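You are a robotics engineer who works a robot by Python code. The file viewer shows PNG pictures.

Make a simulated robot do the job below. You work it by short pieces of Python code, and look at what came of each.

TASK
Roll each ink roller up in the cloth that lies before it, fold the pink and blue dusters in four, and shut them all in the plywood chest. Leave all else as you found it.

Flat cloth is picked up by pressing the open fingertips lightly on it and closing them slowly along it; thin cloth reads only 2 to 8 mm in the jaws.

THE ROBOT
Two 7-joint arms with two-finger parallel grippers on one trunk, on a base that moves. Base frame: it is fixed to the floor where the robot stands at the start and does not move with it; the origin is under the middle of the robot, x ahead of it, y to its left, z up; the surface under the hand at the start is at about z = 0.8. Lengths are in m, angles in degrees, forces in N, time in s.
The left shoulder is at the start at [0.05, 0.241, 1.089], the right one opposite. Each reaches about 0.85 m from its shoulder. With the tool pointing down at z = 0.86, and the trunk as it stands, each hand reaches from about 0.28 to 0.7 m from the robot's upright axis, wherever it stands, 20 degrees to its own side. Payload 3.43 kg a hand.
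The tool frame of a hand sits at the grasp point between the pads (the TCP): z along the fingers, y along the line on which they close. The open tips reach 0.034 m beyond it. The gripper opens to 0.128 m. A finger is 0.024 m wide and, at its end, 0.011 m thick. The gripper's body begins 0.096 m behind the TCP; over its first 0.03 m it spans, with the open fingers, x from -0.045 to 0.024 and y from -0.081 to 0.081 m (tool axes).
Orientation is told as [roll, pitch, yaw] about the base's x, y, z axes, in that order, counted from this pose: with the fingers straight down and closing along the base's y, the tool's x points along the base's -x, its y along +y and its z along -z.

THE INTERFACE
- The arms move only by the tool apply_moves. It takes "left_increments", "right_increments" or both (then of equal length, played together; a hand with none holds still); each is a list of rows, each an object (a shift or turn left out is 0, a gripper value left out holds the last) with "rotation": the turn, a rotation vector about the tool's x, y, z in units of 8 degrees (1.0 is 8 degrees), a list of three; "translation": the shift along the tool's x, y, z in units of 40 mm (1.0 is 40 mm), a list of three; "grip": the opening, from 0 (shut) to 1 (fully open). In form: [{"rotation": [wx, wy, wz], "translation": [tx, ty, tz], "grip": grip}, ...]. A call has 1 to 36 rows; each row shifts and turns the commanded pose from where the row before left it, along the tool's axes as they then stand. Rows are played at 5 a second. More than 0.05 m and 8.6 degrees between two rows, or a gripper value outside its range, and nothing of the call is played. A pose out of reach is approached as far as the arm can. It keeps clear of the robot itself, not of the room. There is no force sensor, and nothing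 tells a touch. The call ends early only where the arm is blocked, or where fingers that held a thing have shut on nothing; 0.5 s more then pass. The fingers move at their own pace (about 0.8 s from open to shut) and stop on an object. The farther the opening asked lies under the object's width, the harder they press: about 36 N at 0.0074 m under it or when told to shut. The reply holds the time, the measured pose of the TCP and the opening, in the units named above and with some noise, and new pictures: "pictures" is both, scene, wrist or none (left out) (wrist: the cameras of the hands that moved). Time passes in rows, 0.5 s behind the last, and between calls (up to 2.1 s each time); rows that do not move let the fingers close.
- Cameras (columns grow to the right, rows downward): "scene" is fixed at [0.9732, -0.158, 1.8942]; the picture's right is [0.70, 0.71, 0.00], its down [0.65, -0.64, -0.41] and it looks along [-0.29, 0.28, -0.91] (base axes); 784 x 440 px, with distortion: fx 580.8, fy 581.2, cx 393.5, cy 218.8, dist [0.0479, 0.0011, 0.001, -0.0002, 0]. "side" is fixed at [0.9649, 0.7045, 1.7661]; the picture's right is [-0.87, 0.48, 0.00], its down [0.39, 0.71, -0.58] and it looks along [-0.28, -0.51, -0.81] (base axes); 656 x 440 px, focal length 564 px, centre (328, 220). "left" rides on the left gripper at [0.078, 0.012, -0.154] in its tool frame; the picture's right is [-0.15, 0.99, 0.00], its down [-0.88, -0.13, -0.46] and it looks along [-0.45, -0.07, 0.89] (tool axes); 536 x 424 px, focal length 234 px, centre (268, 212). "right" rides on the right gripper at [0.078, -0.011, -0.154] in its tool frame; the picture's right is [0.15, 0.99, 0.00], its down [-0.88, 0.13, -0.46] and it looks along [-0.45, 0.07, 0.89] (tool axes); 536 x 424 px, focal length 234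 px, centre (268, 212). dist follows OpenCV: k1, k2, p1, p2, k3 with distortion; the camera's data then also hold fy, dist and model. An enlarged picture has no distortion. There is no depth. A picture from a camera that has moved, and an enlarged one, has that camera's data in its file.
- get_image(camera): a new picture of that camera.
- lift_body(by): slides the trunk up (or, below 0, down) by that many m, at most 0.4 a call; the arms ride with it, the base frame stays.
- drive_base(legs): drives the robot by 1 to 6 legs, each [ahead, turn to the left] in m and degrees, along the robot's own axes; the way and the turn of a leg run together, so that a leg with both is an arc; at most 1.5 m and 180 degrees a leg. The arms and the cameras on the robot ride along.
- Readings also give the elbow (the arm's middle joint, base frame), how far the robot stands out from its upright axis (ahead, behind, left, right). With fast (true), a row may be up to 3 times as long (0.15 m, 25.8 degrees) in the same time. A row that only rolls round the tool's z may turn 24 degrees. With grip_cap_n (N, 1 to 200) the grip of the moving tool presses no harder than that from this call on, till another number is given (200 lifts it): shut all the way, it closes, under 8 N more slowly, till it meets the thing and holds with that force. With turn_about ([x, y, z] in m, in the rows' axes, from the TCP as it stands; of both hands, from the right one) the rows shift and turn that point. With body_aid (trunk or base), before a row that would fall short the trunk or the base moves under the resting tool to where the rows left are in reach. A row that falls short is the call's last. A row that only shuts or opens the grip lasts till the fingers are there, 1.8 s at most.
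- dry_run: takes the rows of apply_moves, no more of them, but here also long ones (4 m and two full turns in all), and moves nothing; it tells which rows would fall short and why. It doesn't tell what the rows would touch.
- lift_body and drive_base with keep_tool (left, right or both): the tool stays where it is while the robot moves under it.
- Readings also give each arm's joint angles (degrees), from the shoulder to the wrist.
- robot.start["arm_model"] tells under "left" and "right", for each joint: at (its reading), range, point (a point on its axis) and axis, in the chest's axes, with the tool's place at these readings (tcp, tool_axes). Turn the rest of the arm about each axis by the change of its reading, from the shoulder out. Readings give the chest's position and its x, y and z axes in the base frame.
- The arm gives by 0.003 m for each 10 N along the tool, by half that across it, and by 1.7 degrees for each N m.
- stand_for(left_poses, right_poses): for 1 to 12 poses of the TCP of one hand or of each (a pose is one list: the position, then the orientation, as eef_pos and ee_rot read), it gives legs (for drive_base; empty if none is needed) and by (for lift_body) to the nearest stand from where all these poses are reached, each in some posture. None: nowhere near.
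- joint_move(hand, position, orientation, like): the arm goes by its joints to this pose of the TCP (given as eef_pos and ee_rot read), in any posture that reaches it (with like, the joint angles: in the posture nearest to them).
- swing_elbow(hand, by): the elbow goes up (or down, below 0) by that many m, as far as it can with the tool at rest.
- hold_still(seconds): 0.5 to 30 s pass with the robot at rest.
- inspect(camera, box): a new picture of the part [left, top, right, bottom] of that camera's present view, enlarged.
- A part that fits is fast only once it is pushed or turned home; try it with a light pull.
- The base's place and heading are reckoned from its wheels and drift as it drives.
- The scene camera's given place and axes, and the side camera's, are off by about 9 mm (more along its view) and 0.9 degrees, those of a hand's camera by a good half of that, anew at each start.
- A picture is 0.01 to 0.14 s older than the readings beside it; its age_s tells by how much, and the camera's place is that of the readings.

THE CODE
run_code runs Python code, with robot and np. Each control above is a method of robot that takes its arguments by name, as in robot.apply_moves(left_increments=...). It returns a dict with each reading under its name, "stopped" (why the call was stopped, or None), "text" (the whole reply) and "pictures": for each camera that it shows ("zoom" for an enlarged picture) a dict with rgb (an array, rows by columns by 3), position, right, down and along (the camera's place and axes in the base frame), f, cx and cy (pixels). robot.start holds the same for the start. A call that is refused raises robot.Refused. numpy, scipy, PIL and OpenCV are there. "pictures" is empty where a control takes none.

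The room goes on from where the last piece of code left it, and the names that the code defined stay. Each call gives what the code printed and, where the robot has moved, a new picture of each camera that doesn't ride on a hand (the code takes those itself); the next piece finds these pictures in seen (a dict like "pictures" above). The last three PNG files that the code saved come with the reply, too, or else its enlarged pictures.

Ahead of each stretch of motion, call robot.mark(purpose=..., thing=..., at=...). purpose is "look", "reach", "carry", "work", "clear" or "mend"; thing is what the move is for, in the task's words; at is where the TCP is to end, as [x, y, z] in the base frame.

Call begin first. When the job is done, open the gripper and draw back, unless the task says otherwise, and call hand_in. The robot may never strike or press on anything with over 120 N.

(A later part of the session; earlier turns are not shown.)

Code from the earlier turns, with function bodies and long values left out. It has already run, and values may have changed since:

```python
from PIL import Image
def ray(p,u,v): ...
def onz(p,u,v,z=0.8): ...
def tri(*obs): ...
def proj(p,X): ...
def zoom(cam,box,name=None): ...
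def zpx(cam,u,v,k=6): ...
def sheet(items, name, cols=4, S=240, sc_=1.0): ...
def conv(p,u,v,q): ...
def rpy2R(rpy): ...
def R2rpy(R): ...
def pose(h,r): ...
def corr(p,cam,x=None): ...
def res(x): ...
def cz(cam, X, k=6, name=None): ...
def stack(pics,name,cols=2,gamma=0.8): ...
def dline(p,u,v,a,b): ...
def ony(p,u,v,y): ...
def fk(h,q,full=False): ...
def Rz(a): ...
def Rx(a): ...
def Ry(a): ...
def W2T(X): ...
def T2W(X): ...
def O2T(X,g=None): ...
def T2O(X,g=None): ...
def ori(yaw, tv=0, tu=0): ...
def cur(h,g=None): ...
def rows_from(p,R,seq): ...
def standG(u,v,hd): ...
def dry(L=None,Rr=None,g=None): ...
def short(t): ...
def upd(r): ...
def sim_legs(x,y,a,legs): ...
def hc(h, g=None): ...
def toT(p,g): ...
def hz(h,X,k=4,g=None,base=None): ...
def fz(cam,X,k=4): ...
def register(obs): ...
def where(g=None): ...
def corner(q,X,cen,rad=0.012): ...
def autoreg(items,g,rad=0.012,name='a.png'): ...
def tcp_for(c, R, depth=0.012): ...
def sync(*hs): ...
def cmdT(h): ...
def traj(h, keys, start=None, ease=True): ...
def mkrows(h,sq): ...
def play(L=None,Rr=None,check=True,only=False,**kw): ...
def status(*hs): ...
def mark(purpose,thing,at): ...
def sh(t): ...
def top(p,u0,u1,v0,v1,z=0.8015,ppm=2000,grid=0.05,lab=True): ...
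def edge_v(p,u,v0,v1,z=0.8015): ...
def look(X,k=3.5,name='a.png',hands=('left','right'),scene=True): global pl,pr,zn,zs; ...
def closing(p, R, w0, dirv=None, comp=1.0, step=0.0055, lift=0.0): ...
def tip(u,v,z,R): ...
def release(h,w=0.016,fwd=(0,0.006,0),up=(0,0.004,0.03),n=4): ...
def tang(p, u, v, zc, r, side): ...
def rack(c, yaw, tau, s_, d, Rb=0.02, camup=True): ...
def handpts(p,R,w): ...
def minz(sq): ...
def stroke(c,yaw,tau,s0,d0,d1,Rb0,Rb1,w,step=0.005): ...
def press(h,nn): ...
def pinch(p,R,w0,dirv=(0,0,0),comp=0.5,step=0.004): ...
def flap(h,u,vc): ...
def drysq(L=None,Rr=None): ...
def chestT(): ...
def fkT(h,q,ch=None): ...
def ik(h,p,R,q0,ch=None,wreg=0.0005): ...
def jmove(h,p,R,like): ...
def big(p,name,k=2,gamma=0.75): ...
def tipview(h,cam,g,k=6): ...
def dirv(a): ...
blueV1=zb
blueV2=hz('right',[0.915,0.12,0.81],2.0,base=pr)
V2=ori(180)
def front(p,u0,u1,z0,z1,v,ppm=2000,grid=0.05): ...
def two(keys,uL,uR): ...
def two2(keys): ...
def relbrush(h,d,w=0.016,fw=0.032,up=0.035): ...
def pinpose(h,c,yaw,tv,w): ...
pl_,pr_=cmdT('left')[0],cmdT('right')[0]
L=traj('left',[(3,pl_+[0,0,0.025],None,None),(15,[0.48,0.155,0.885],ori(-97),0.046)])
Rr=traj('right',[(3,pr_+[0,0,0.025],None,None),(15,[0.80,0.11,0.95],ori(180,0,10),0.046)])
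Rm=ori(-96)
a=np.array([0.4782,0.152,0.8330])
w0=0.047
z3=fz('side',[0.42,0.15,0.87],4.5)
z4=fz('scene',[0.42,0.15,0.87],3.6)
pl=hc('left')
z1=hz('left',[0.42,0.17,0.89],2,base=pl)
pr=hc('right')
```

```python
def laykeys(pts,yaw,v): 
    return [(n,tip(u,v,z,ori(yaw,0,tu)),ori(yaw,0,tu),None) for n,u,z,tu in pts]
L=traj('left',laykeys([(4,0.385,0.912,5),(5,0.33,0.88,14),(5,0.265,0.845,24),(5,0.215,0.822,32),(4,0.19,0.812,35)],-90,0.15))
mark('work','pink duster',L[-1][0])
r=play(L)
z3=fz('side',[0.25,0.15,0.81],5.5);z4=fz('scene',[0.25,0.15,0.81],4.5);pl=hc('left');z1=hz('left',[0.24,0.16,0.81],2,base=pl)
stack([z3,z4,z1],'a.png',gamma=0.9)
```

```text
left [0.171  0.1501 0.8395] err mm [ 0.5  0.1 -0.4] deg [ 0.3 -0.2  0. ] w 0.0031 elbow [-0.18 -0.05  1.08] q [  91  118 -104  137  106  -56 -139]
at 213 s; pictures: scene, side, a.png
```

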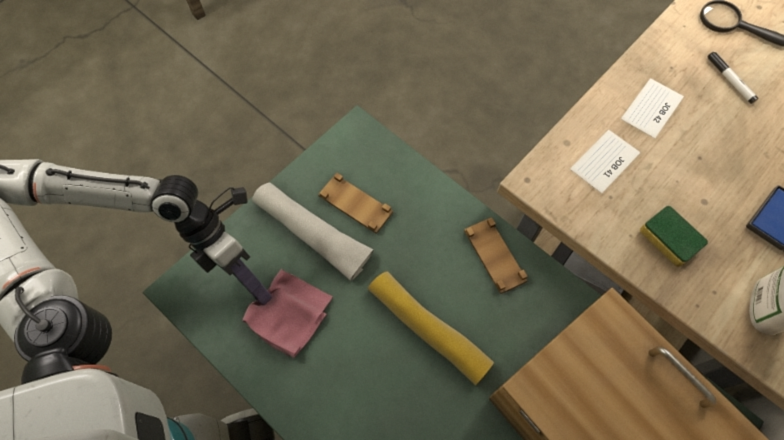

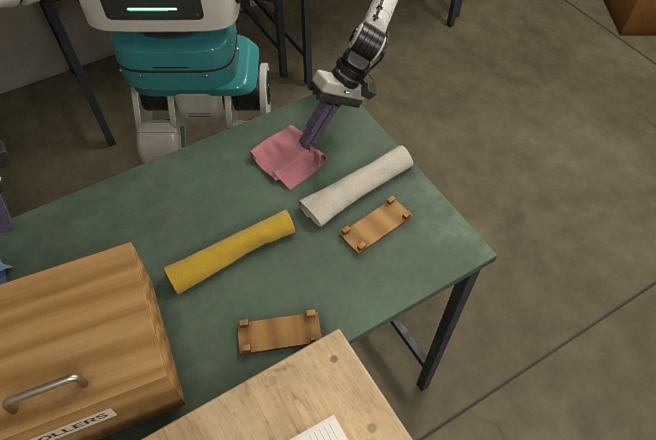

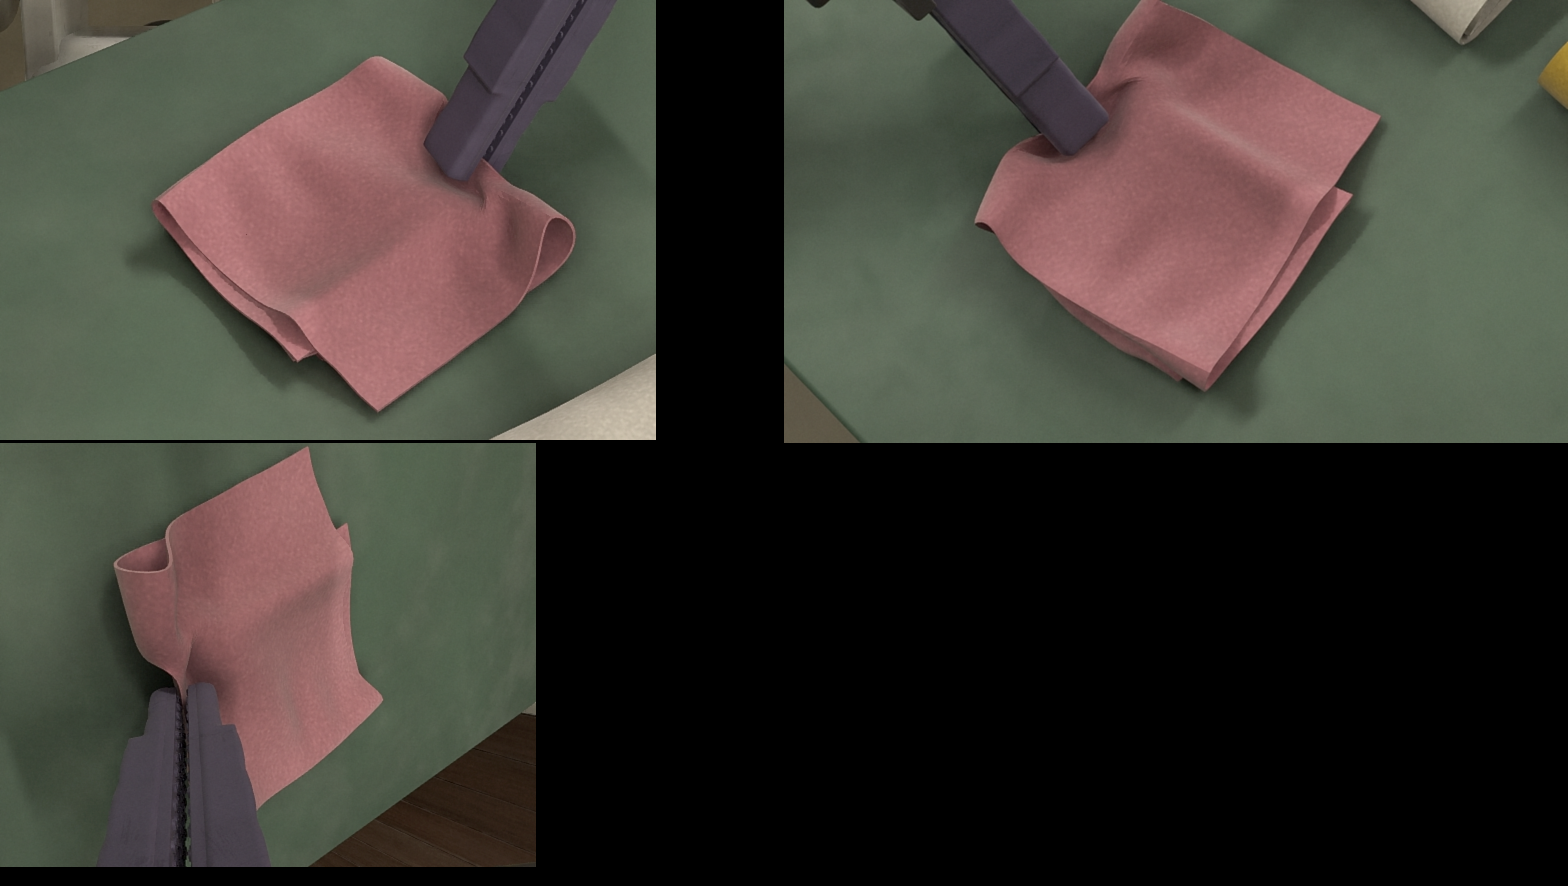

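```python
p,R=cmdT('left')
L=[(p+[0,0,0.001],R,0.016),(p+[0,0,0.002],R,0.016),(p+[0,0,0.003]-R[:,2]*0.003,R,0.016)]
L+=traj('left',[(5,p-R[:,2]*0.04+[-0.006,0,0.003],None,None),(4,p+[-0.03,0.01,0.08],ori(-90,0,22),None)],start=L[-1])
mark('clear','pink duster',L[-1][0])
r=play(L)
z3=fz('side',[0.25,0.15,0.81],5.5);z4=fz('scene',[0.25,0.15,0.81],4.5)
stack([z3,z4],'a.png',gamma=0.9)
stack([top(z4,0.14,0.36,0.04,0.26,0.805,2500,0.02),top(z3,0.14,0.36,0.04,0.26,0.805,2500,0.02)],'b.png',gamma=0.9)
pr=hc('right');blueV3=hz('right',[0.915,0.12,0.81],2.6,base=pr)
stack([blueV1,blueV2,blueV3],'c.png',cols=3,gamma=0.6)
```

```text
left [0.1408 0.1593 0.9196] err mm [ 0.3 -0.7 -0.3] deg [ 0.1 -0.1  0.2] w 0.0163 elbow [-0.18 -0.03  1.09] q [  91  113  -78  137  112  -80 -125]
at 216 s; pictures: scene, side, a.png, b.png, c.png
```

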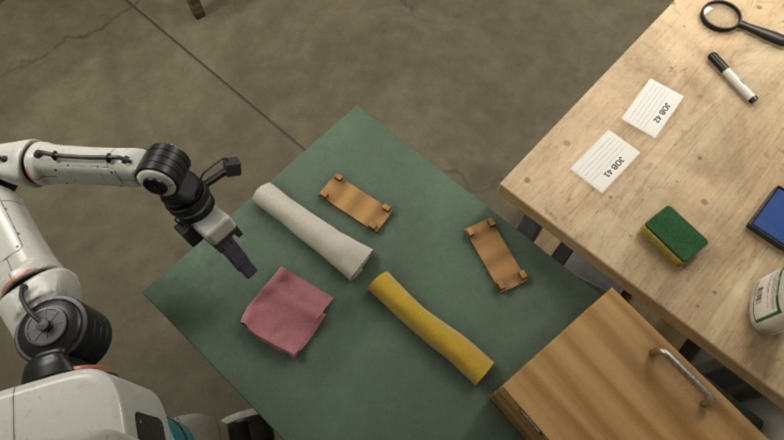

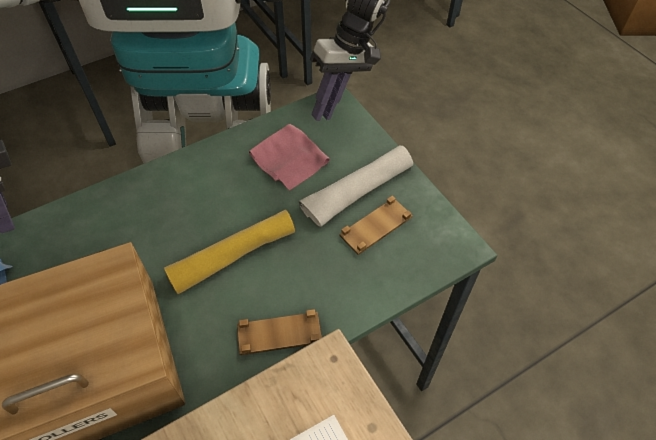

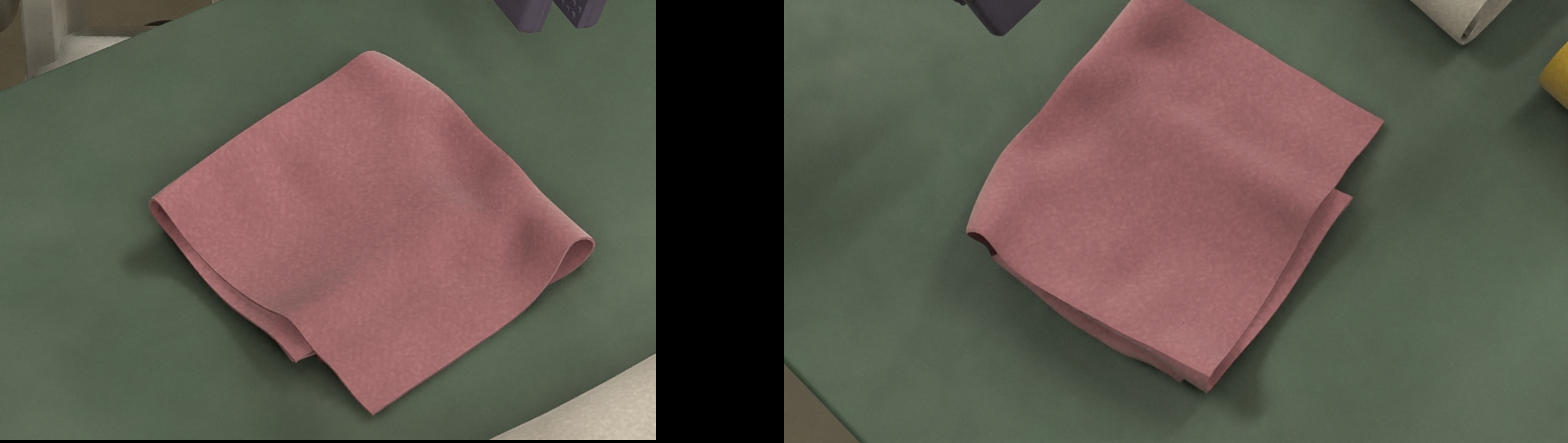

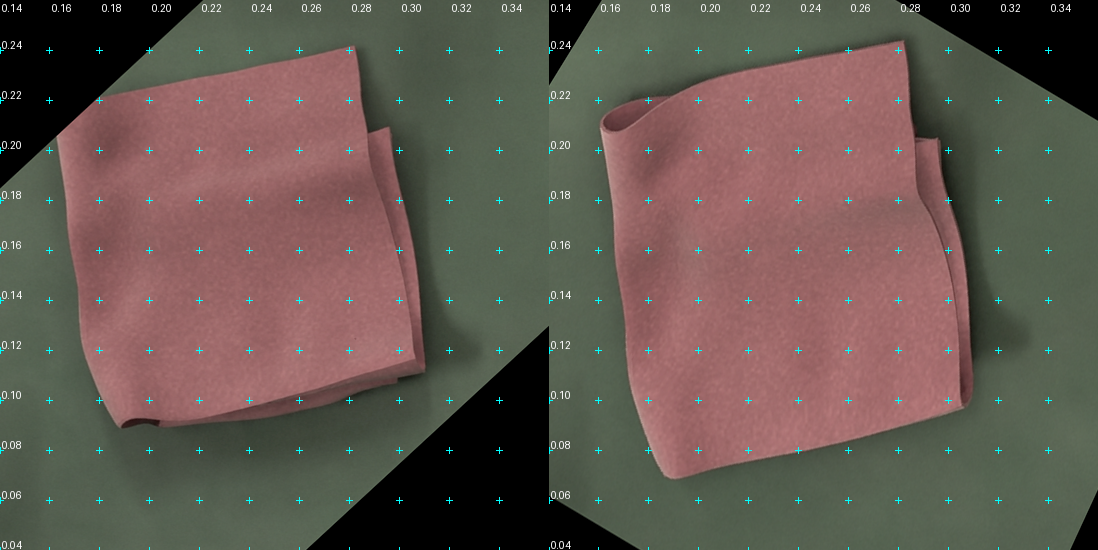

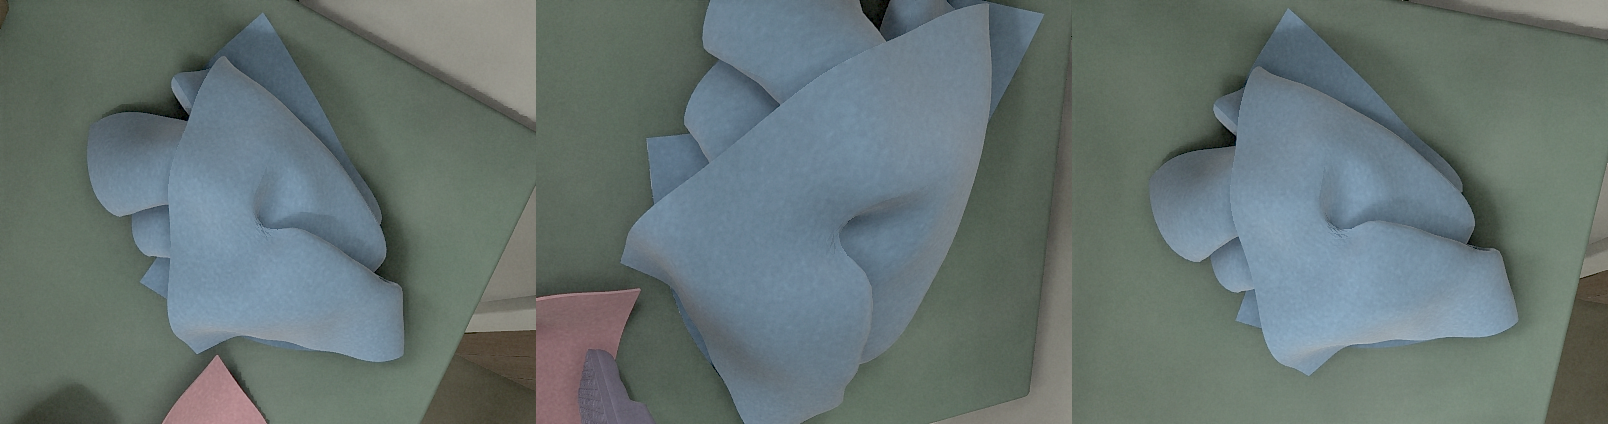

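```python
K=[0.858,0.125,0.81]
za=hz('right',K,6,base=pr);zs=fz('side',K,6)
def crop(p,X,half,k):
    c=proj(p,X)[0];x0,y0=int(c[0])-half,int(c[1])-half
    im=Image.fromarray(((p['rgb']/255.)**0.6*255).astype(np.uint8)).crop((x0,y0,x0+2*half,y0+2*half)).resize((int(2*half*k),)*2,Image.LANCZOS)
    q=dict(p);q['rgb']=np.array(im);q['f']=p['f']*k;q['cx']=(p['cx']-x0)*k;q['cy']=(p['cy']-y0)*k;q.pop('fy',None);return q
C1,C2,C3=crop(za,K,200,1.25),crop(blueV2,K,125,2),crop(zs,K,125,2)
stack([C1,C2,C3],'a.png',cols=3,gamma=1)
print(C1['position'],C2['position'],blueV1['position'])
```

```text
[0.853  0.1201 1.1106] [0.8251 0.1723 0.9844] [0.844  0.1389 1.1492]
at 216 s; pictures: a.png
```

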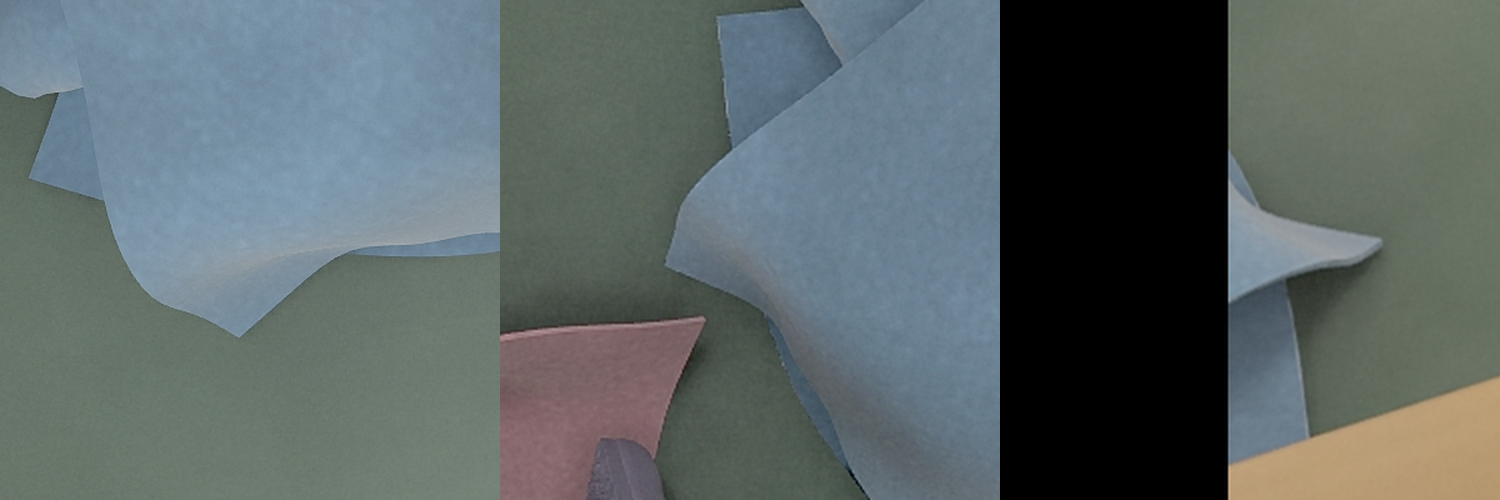

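```python
print('tip',tri((C1,239,337),(C2,166,264),(C3,382,242)))
def curve3(pa,A,pb,B):
    B=np.array(B,float);t=np.linspace(0,len(B)-1,200);Bs=np.stack([np.interp(t,range(len(B)),B[:,i]) for i in(0,1)],1);out=[]
    for a in A:
        c=[tri((pa,*a),(pb,*b)) for b in Bs];i=int(np.argmin([x[1][0] for x in c]));out.append(np.r_[c[i][0],c[i][1][0]])
    return np.array(out)
farC1=[(200,318),(160,301),(125,262),(105,200),(85,90)]
print('far edge C1-C3\n',curve3(C1,farC1[:4],C3,[(382,245),(350,262),(300,273),(260,285),(228,302)]))
print('far edge C1-C2\n',curve3(C1,farC1,C2,[(166,264),(175,230),(182,200),(200,175),(235,147),(342,67),(425,0)]))
print('near edge C1-C2\n',curve3(C1,[(280,305),(320,268),(360,250),(420,243),(490,233)],C2,[(166,264),(215,285),(262,310),(290,355),(325,410),(350,465),(370,499)]))
print('lower corner',tri((C1,29,179),(C2,217,16)))
print('dimple',tri((blueV1,261,226),(blueV2,843-536,240),(blueV3,1333-1072,229)),'far fold',tri((blueV1,224,57),(blueV2,988-536,5),(blueV3,1258-1072,67)))
```

```text
tip (array([0.8433, 0.125 , 0.7984]), [0.000666534393617003, 0.000504576656746695, 0.0011703011542401143])
far edge C1-C3
 [[0.8463 0.1319 0.806  0.    ]
 [0.8482 0.1383 0.815  0.    ]
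 [0.8533 0.1438 0.8235 0.    ]
 [0.8603 0.1472 0.8267 0.0016]]
far edge C1-C2
 [[0.8463 0.132  0.8047 0.    ]
 [0.8481 0.1385 0.8123 0.    ]
 [0.8533 0.144  0.8217 0.    ]
 [0.8618 0.1477 0.8262 0.    ]
 [0.8768 0.1523 0.8258 0.0001]]
near edge C1-C2
 [[0.8508 0.1192 0.8671 0.    ]
 [0.8571 0.1132 0.8057 0.    ]
 [0.8613 0.1063 0.7878 0.    ]
 [0.8639 0.0964 0.7922 0.    ]
 [0.8671 0.085  0.7953 0.    ]]
lower corner (array([0.8641, 0.1633, 0.7971]), [9.980414974585747e-05, 9.980414974579223e-05])
dimple (array([0.9012, 0.1219, 0.8459]), [0.0005899119216152339, 0.0012077135703837834, 0.0006183779363119401]) far fold (array([0.9628, 0.1621, 0.8117]), [0.00017483925460515517, 0.0005895427475087169, 0.00041750654723590936])
at 216 s; pictures: none, as the robot has not moved
```

```python
sync()
b=np.array([0.8505,0.128,0.8352]);wb=0.052
Rr=traj('right',[(7,b+[-0.002,0,0.04],V2,wb),(5,b,None,None)])
mark('reach','blue duster',b)
r=play(None,Rr)
pr=hc('right');za=hz('right',K,3,base=pr);stack([pr,za],'a.png',gamma=0.6)
```

```text
right [0.8505 0.1283 0.8358] err mm [0.  0.3 0.6] deg [0.2 0.  0.3] w 0.0523 elbow [ 0.8  -0.17  1.1 ] q [ 92  31 -98  57  96 -85 -95]
at 219 s; pictures: scene, side, a.png
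```

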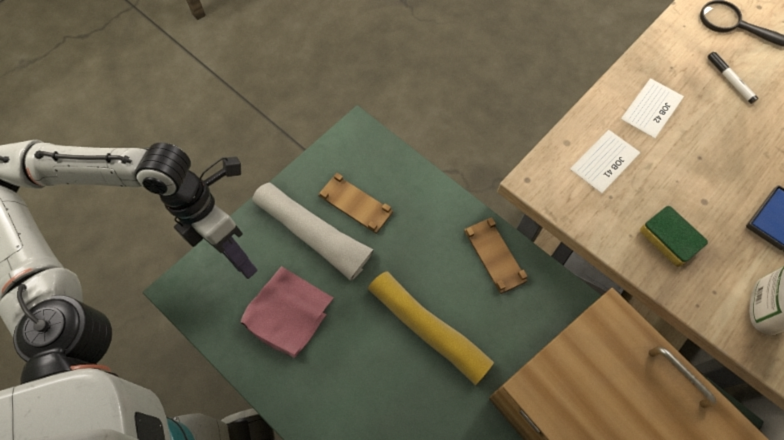

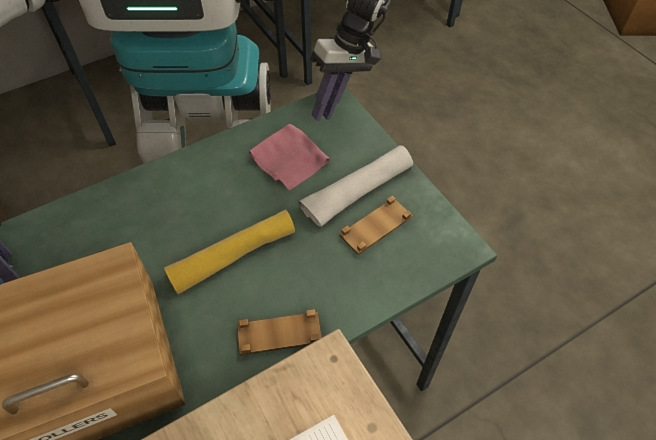

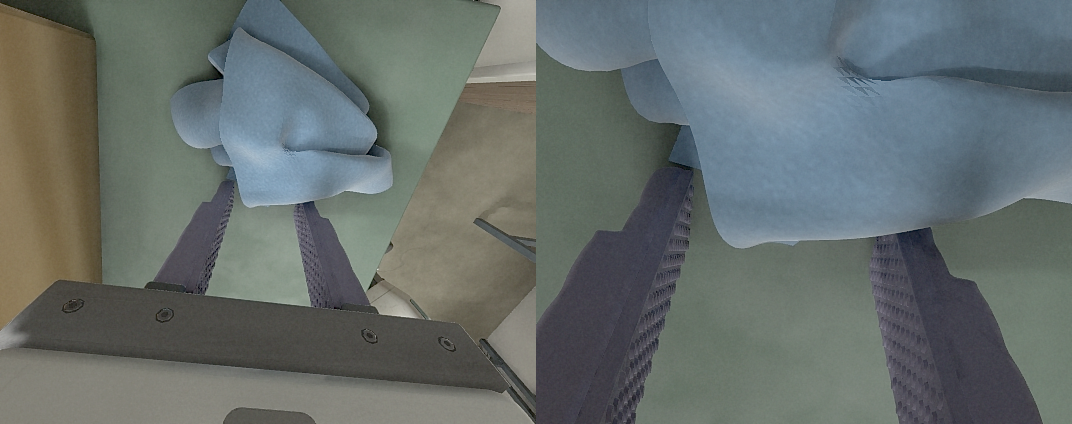

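```python
mark('work','blue duster',b+[-0.01,0,0.075])
r=play(None,[(b,V2,w) for w in(0.044,0.036,0.028,0.02,0.012,0,0)])
r=play(None,traj('right',[(6,b+[-0.01,0,0.075],None,None)]))
pr=hc('right');za=hz('right',[0.87,0.125,0.85],2,base=pr);stack([pr,za],'a.png',gamma=0.6)
```

```text
right [0.8506 0.1281 0.8357] err mm [0.1 0.1 0.5] deg [ 0.2 -0.2  0.3] w 0.0029 elbow [ 0.8  -0.17  1.1 ] q [ 92  31 -98  57  96 -85 -95]
right [0.8407 0.128  0.91  ] err mm [ 0.2 -0.  -0.2] deg [ 0.2 -0.1  0.3] w 0.0029 elbow [ 0.8  -0.17  1.13] q [100  31 -97  58  98 -92 -94]
at 229 s; pictures: scene, side, a.png
```

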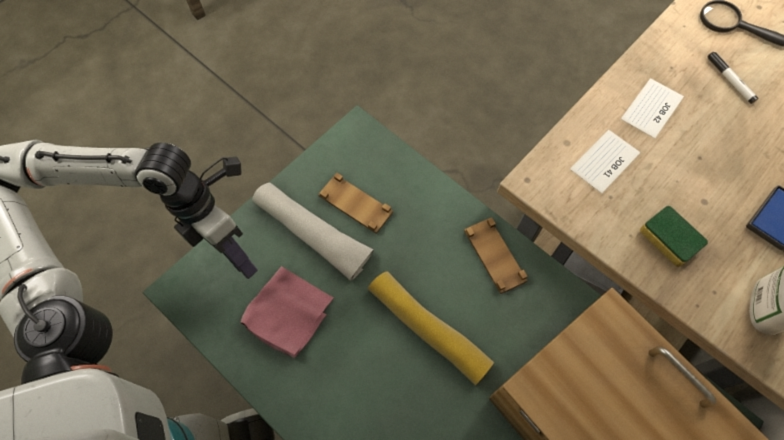

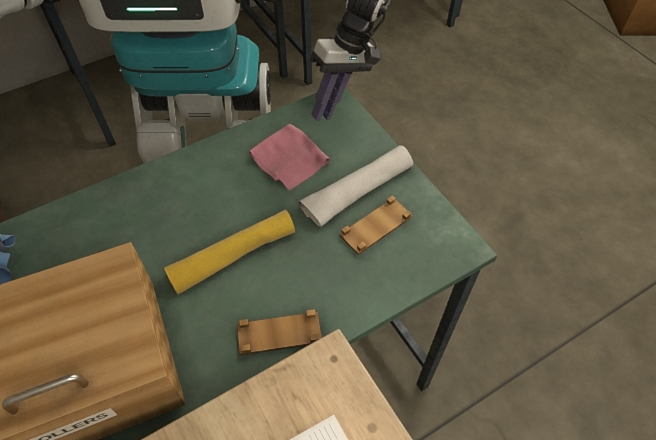

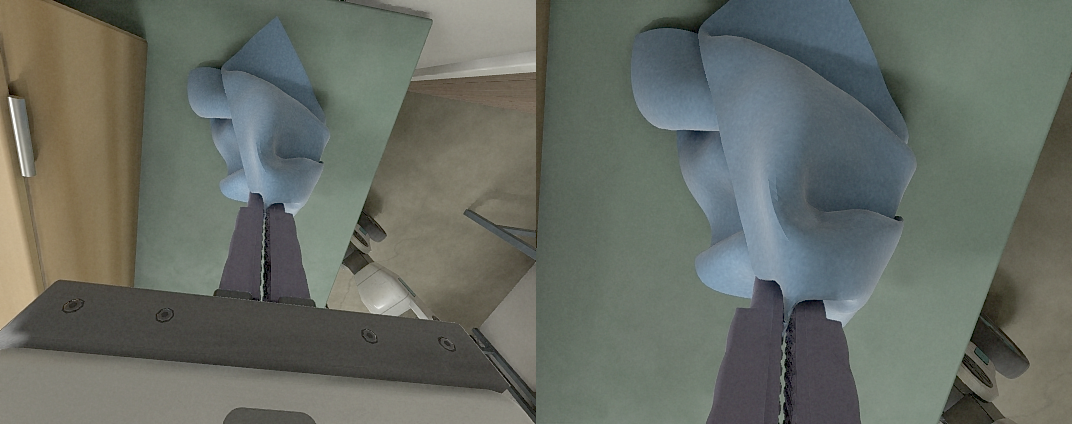

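```python
status()
import inspect as _i
ps=robot.get_image(camera='side')['pictures']['side']; pc=robot.get_image(camera='scene')['pictures']['scene']
pr=hc('right'); pl=hc('left')
stack([ps,pc,pl,pr],'a.png',2)
```

```text
left [0.1408 0.1595 0.9197] err mm [0.  0.2 0.1] deg [-0.1 -0.1 -0. ] w 0.0163 elbow [-0.18 -0.03  1.08] q [  93  113  -80  137  111  -82 -125]
right [0.8407 0.128  0.91  ] err mm [ 0.2 -0.  -0.2] deg [ 0.2 -0.1  0.3] w 0.0029 elbow [ 0.8  -0.17  1.13] q [100  31 -97  58  98 -92 -94]
at 229 s; pictures: a.png
```

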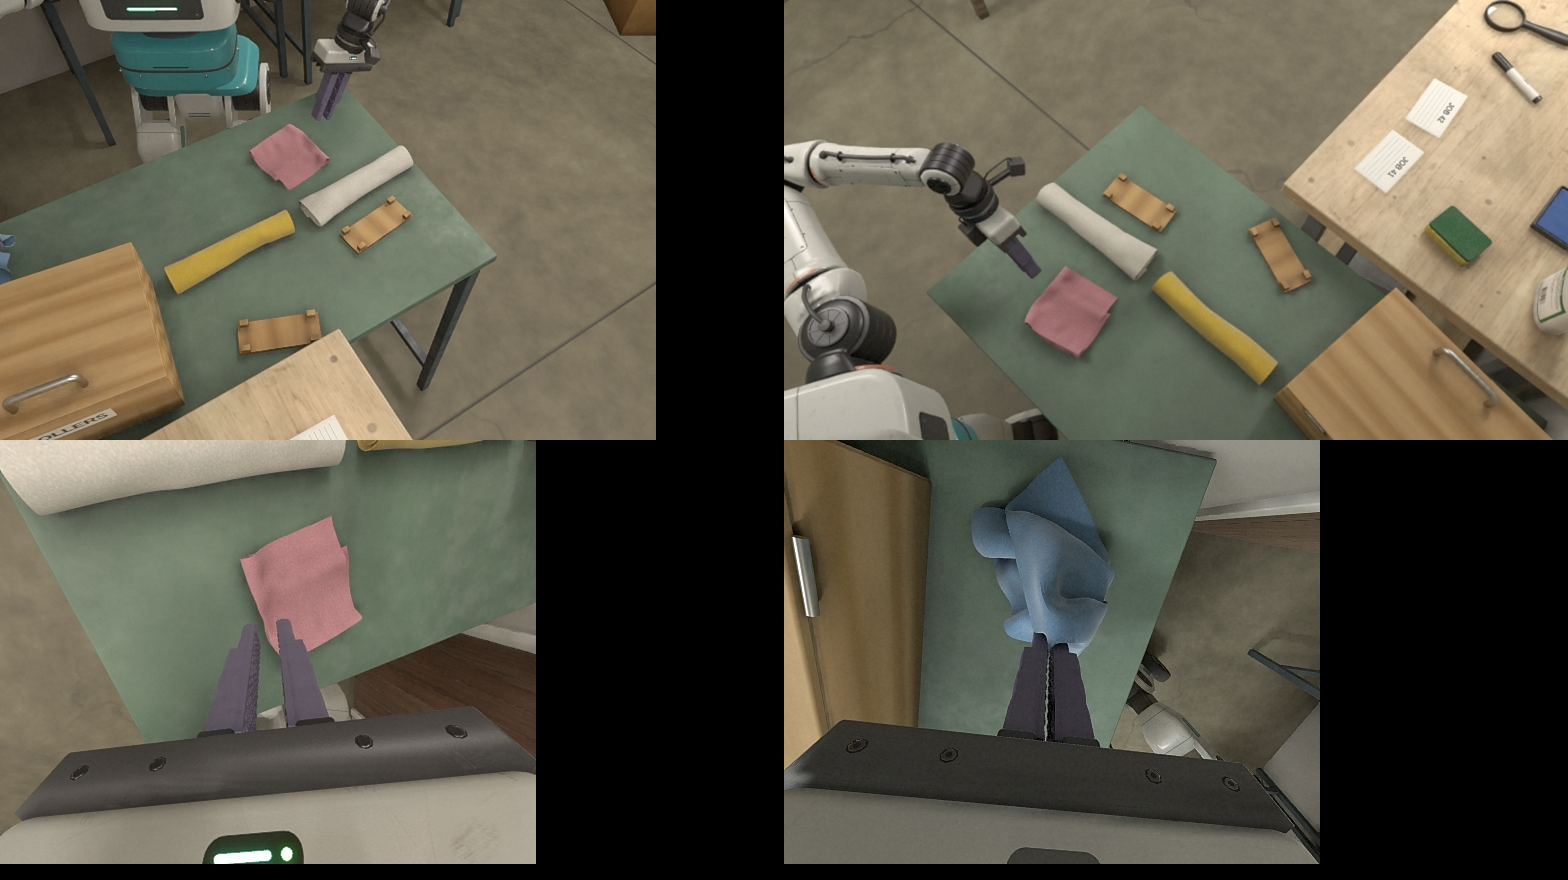

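```python
z1=hz('right',[0.89,0.12,0.83],2.2)
z2=hz('left',[0.3,0.15,0.81],2)
z3=fz('side',[0.82,0.15,0.85],4)
stack([z1,z3],'a.png',2)
for tv in (30,45):
  for uu,vv in ((0.6,0.14),(0.55,0.14),(0.62,0.18)):
    R1=ori(180,tv)
    Rr=traj('right',[(6,tip(0.83,0.125,1.0,ori(180,tv*0.4)),ori(180,tv*0.4),None),(6,tip(0.78,0.12,1.14,ori(180,tv*0.85)),ori(180,tv*0.85),None),(7,tip(uu,vv,1.18,R1),R1,None)])
    print(tv,uu,vv,drysq(None,Rr))
```

```text
30 0.6 0.14 every row is in reach
30 0.55 0.14 every row is in reach
30 0.62 0.18 every row is in reach
45 0.6 0.14 every row is in reach
45 0.55 0.14 every row is in reach
45 0.62 0.18 every row is in reach
at 229 s; pictures: scene, side, a.png
```

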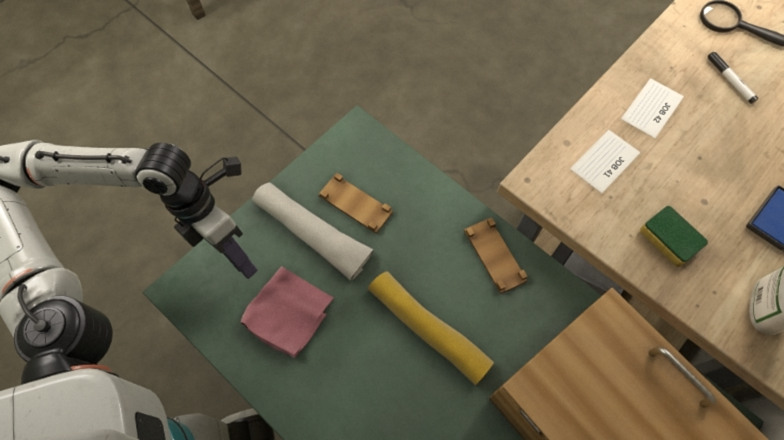

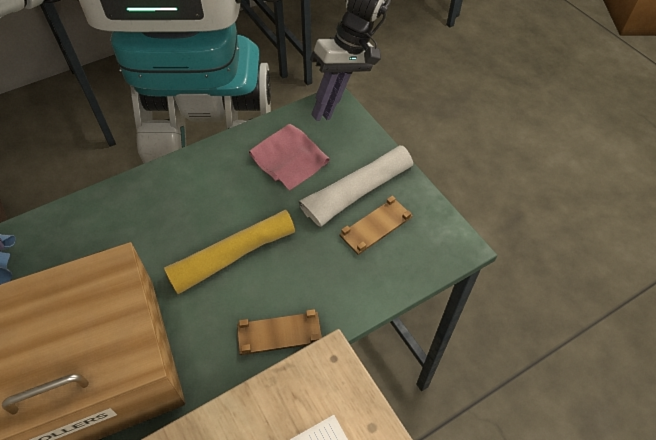

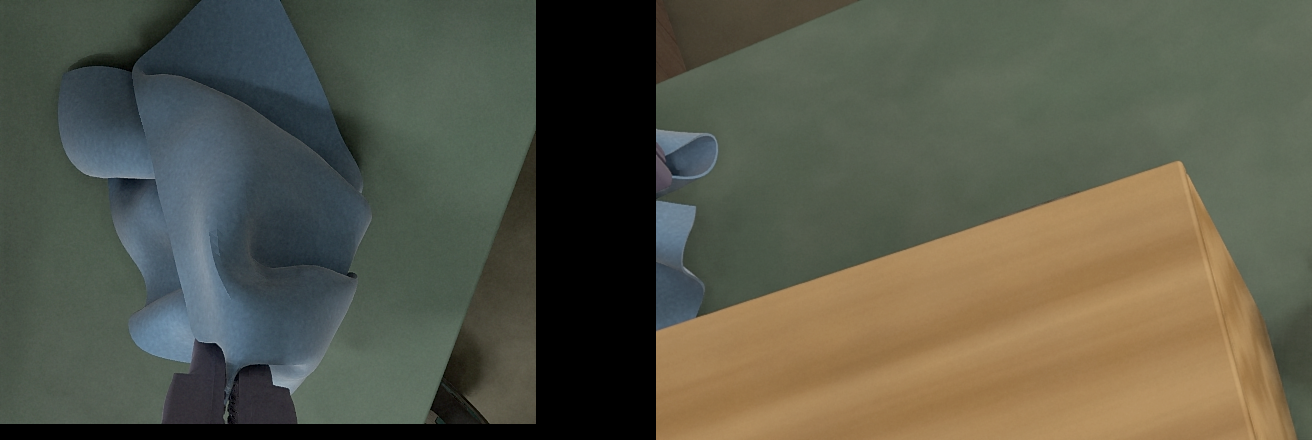

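```python
R1=ori(180,40)
mark('carry','blue duster',tip(0.58,0.14,1.17,R1))
Rr=traj('right',[(6,tip(0.84,0.13,1.0,ori(180,16)),ori(180,16),None),(6,tip(0.79,0.13,1.14,ori(180,34)),ori(180,34),None),(8,tip(0.58,0.14,1.17,R1),R1,None)])
r=play(None,Rr)
robot.hold_still(seconds=0.6)
X=[0.58,0.14,1.02]
stack([fz('side',X,2),fz('scene',X,2),hc('left'),hc('right')],'a.png',2)
```

```text
right [0.5804 0.1172 1.1957] err mm [ 0.4 -0.9 -0.3] deg [ 0.2 -0.1  0.1] w 0.0029 elbow [ 0.78 -0.23  1.26] q [128  33 -80 102 101 -83 -45]
at 235 s; pictures: scene, side, a.png
```

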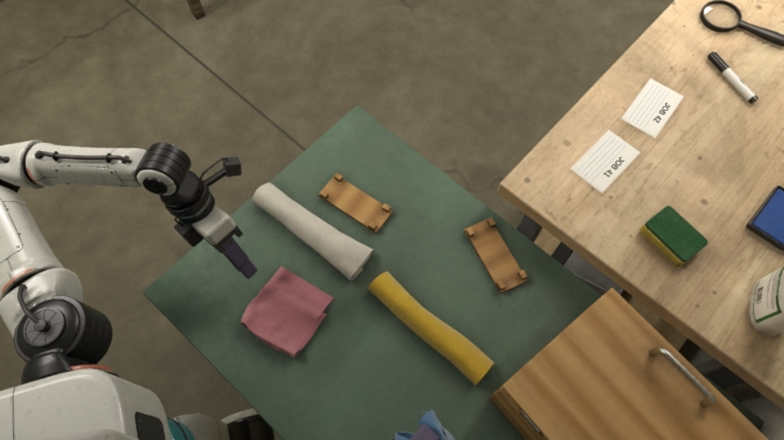

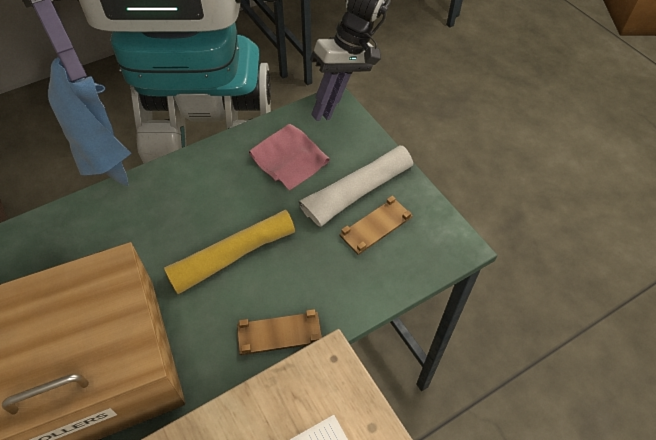

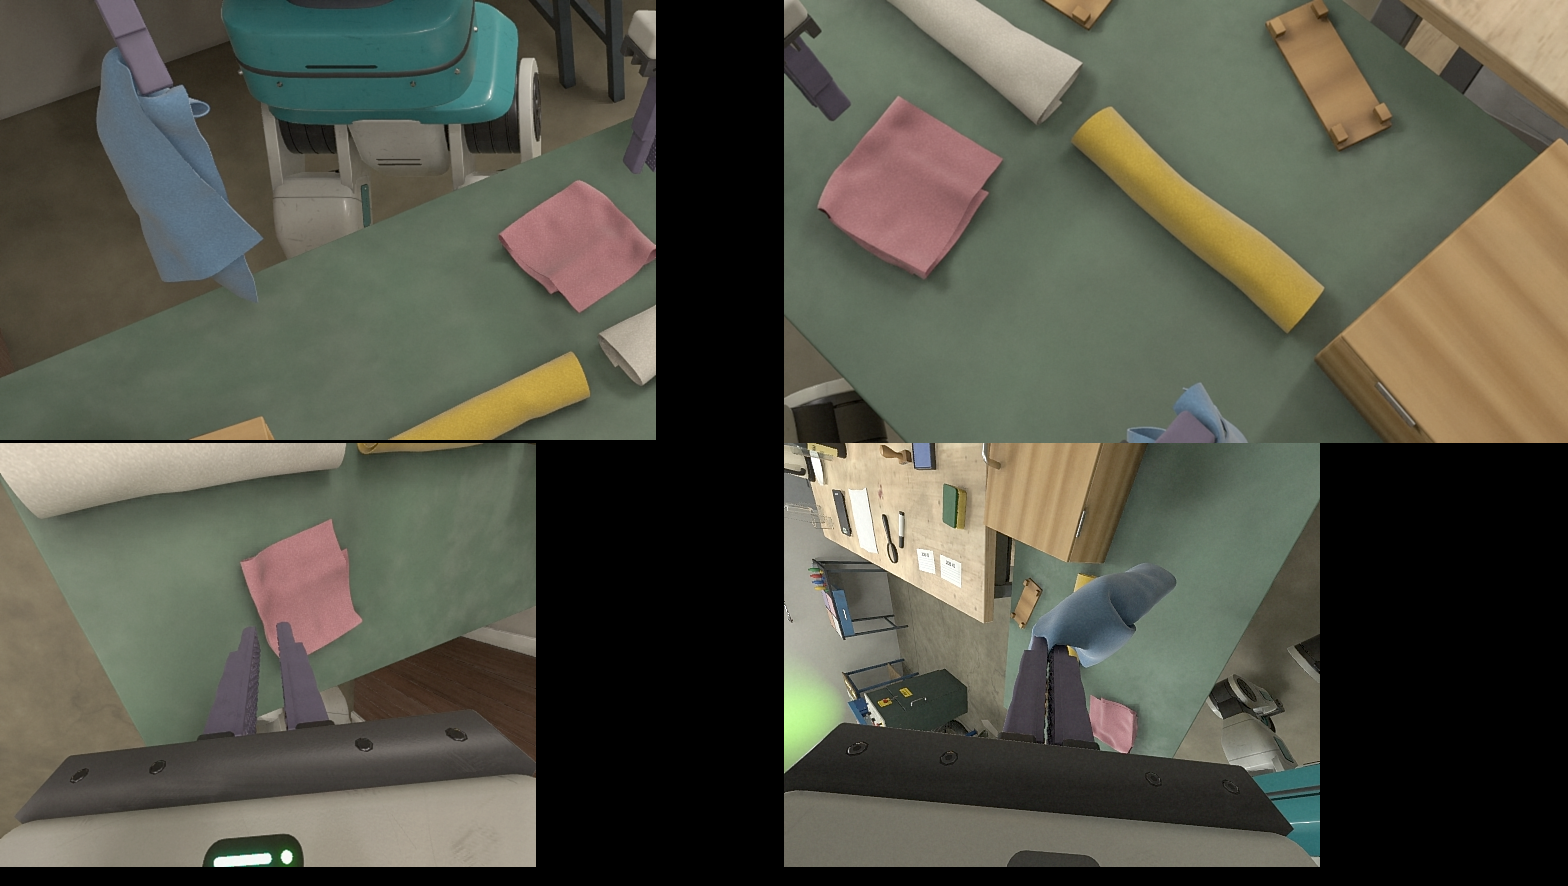

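```python
a=fz('side',[0.58,0.14,1.12],5); b=fz('side',[0.58,0.14,0.97],5); c=hz('right',[0.58,0.14,1.08],3); d=fz('scene',[0.56,0.14,1.15],6)
stack([a,b,c,d],'a.png',2)
for z in (1.17,1.1,1.0,0.95,0.9,0.85): print(z,proj(b,[0.58,0.14,z]))
```

```text
1.17 [[ 135.8003 -199.5555]]
1.1 [[211.7027 -36.3994]]
1.0 [[305.373  164.9495]]
0.95 [[346.7988 253.9963]]
0.9 [[385.1531 336.4408]]
0.85 [[420.7653 412.991 ]]
at 235 s; pictures: a.png
```

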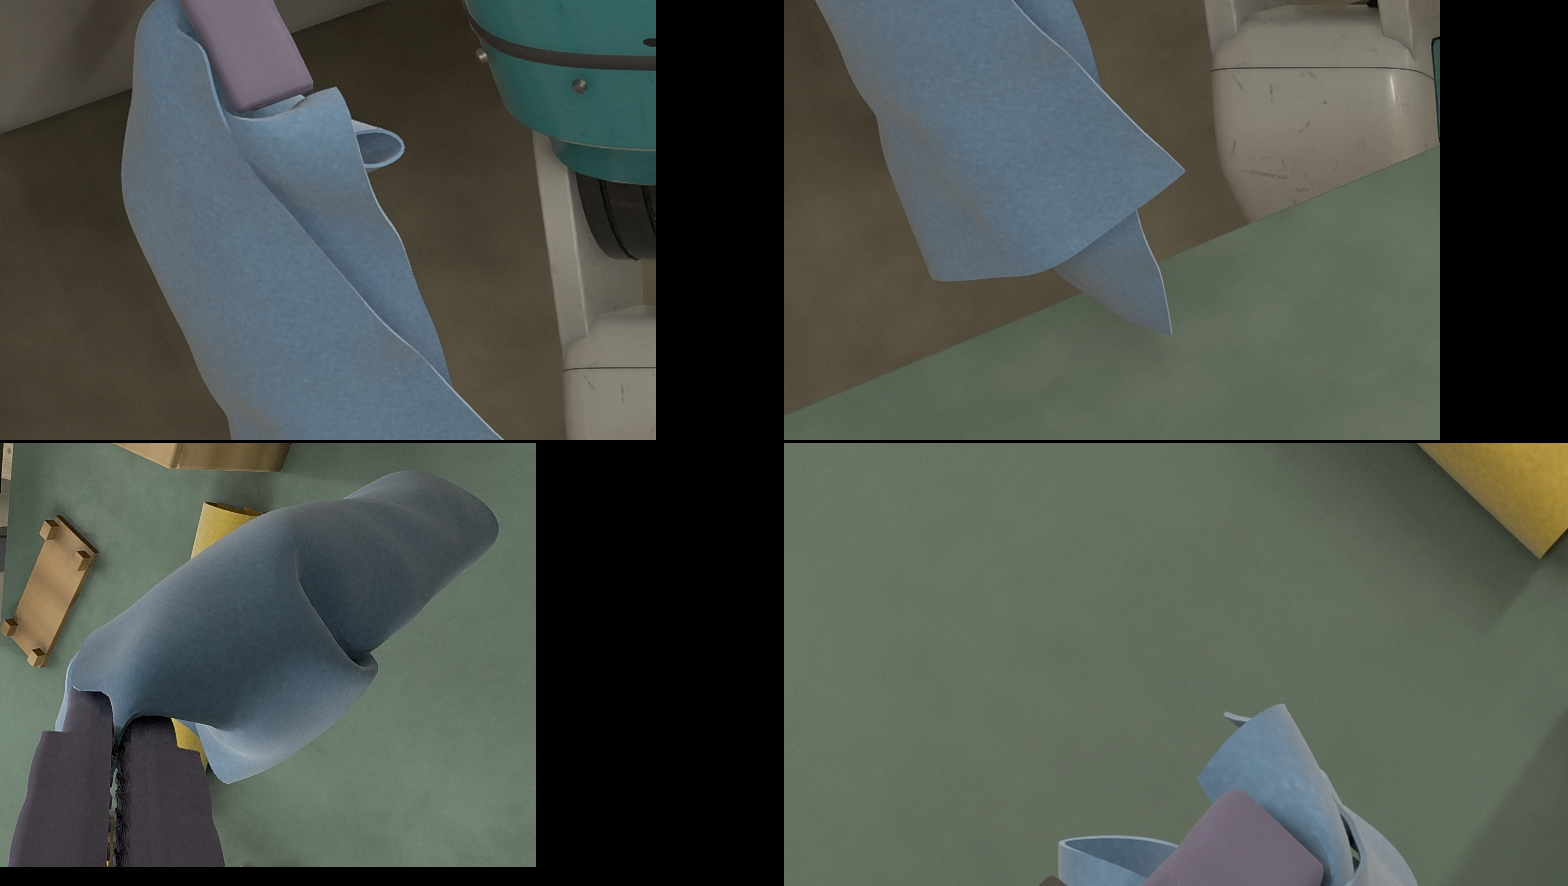

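```python
for yaw_,tu in ((0,65),(0,75),(0,50)):
  for vv in (0.14,0.19):
    R1=ori(yaw_,0,tu)
    Rm=ori(-45,0,40)
    L=traj('left',[(8,tip(0.27,0.15,0.97,Rm),Rm,0.035),(8,tip(0.42,vv,0.99,R1),R1,0.05)])
    print(yaw_,tu,vv,drysq(L,None))
print(ray(b,1185-784,171))
```

```text
0 65 0.14 every row is in reach
0 65 0.19 every row is in reach
0 75 0.14 every row is in reach
0 75 0.19 every row is in reach
0 50 0.14 every row is in reach
0 50 0.19 every row is in reach
(array([0.5975, 0.9307, 1.7683]), array([-0.0425, -0.7073, -0.7056]))
at 235 s; pictures: scene, side
```

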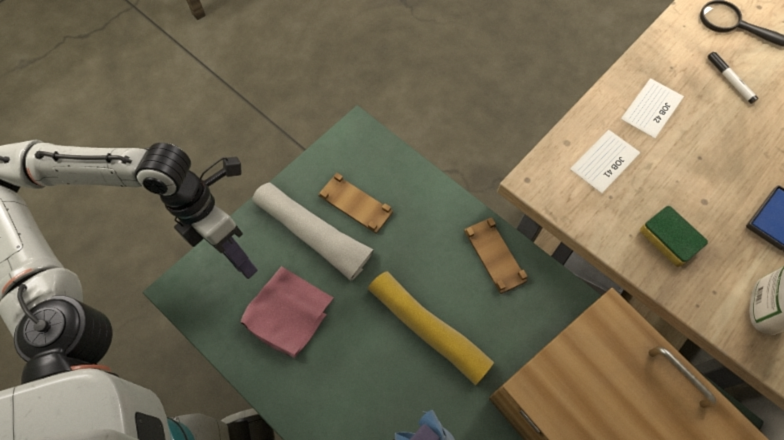

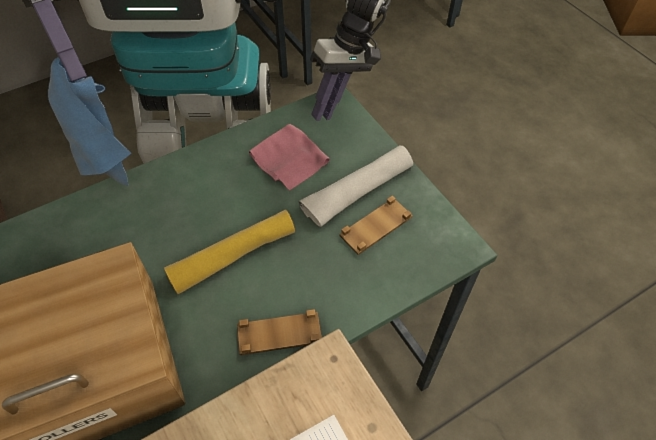

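```python
try: print(tri([(b,1185-784,171),(d,1225-784,713-443)]))
except Exception as e: print(e)
R1=ori(0,0,68);Rm=ori(-45,0,40)
mark('reach','blue duster',tip(0.43,0.165,1.0,R1))
L=traj('left',[(8,tip(0.27,0.16,0.975,Rm),Rm,0.03),(8,tip(0.43,0.165,1.0,R1),R1,0.045)])
print(minz(L))
r=play(L,None)
X=[0.56,0.15,1.04]
pl=hc('left');zl=hz('left',X,2.0);zs=fz('side',X,2.5)
stack([pl,zl,zs,hc('right')],'a.png',2)
```

```text
not enough values to unpack (expected 3, got 2)
[0.887 0.896 0.907 0.92  0.932 0.944 0.953 0.958 0.961 0.965 0.969 0.973 0.978 0.983 0.981 0.978]
left [0.3986 0.1642 1.0129] err mm [ 0.1 -0.8  0.2] deg [-0.1  0.1 -0.1] w 0.0463 elbow [-0.12  0.11  1.08] q [ 82  85 -78 138 108 -26 -16]
at 239 s; pictures: scene, side, a.png
```

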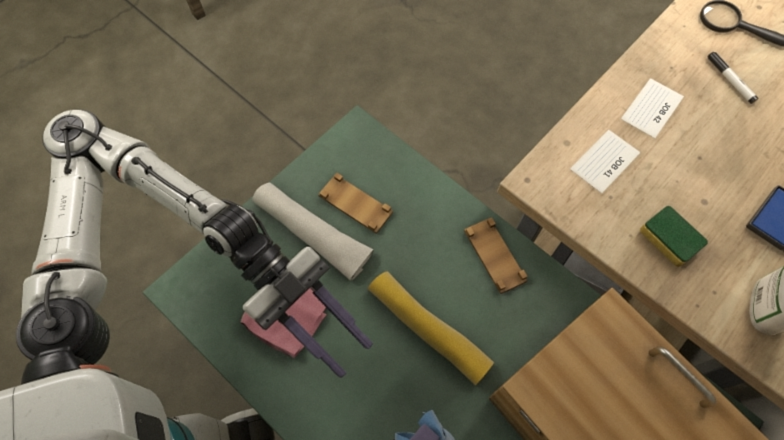

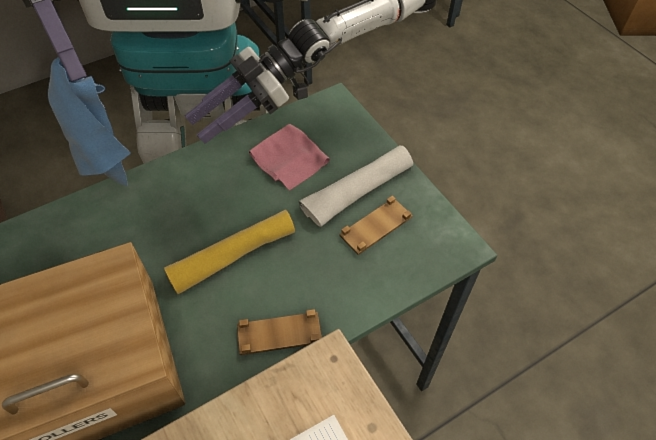

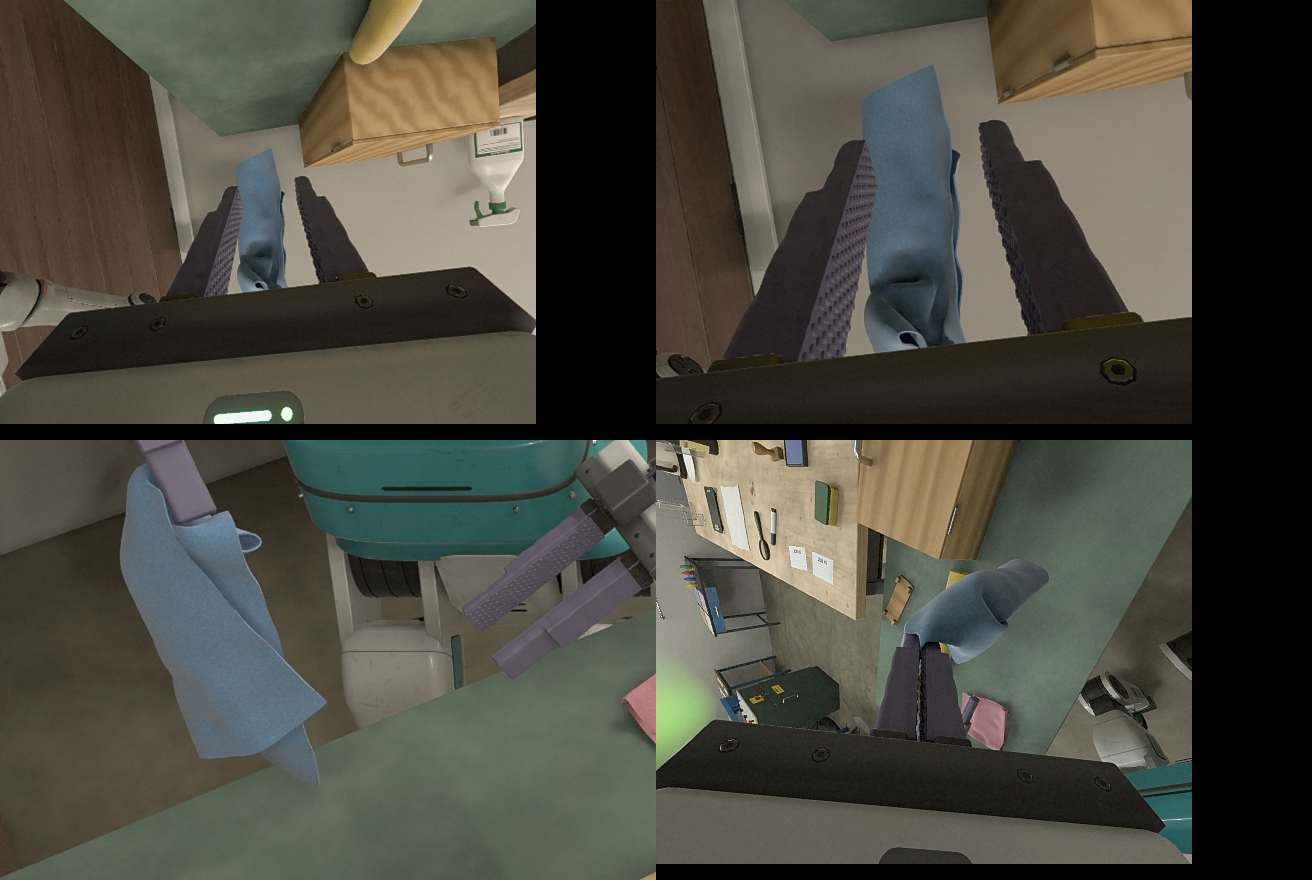

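```python
z1=hz('left',[0.56,0.15,0.97],5);z2=hz('left',[0.57,0.14,1.12],5)
zs=fz('side',[0.56,0.15,0.98],6); zn=fz('scene',[0.55,0.15,1.0],6)
stack([z1,z2,zs,zn],'a.png',2,0.7)
```

```text
at 239 s; pictures: a.png
```

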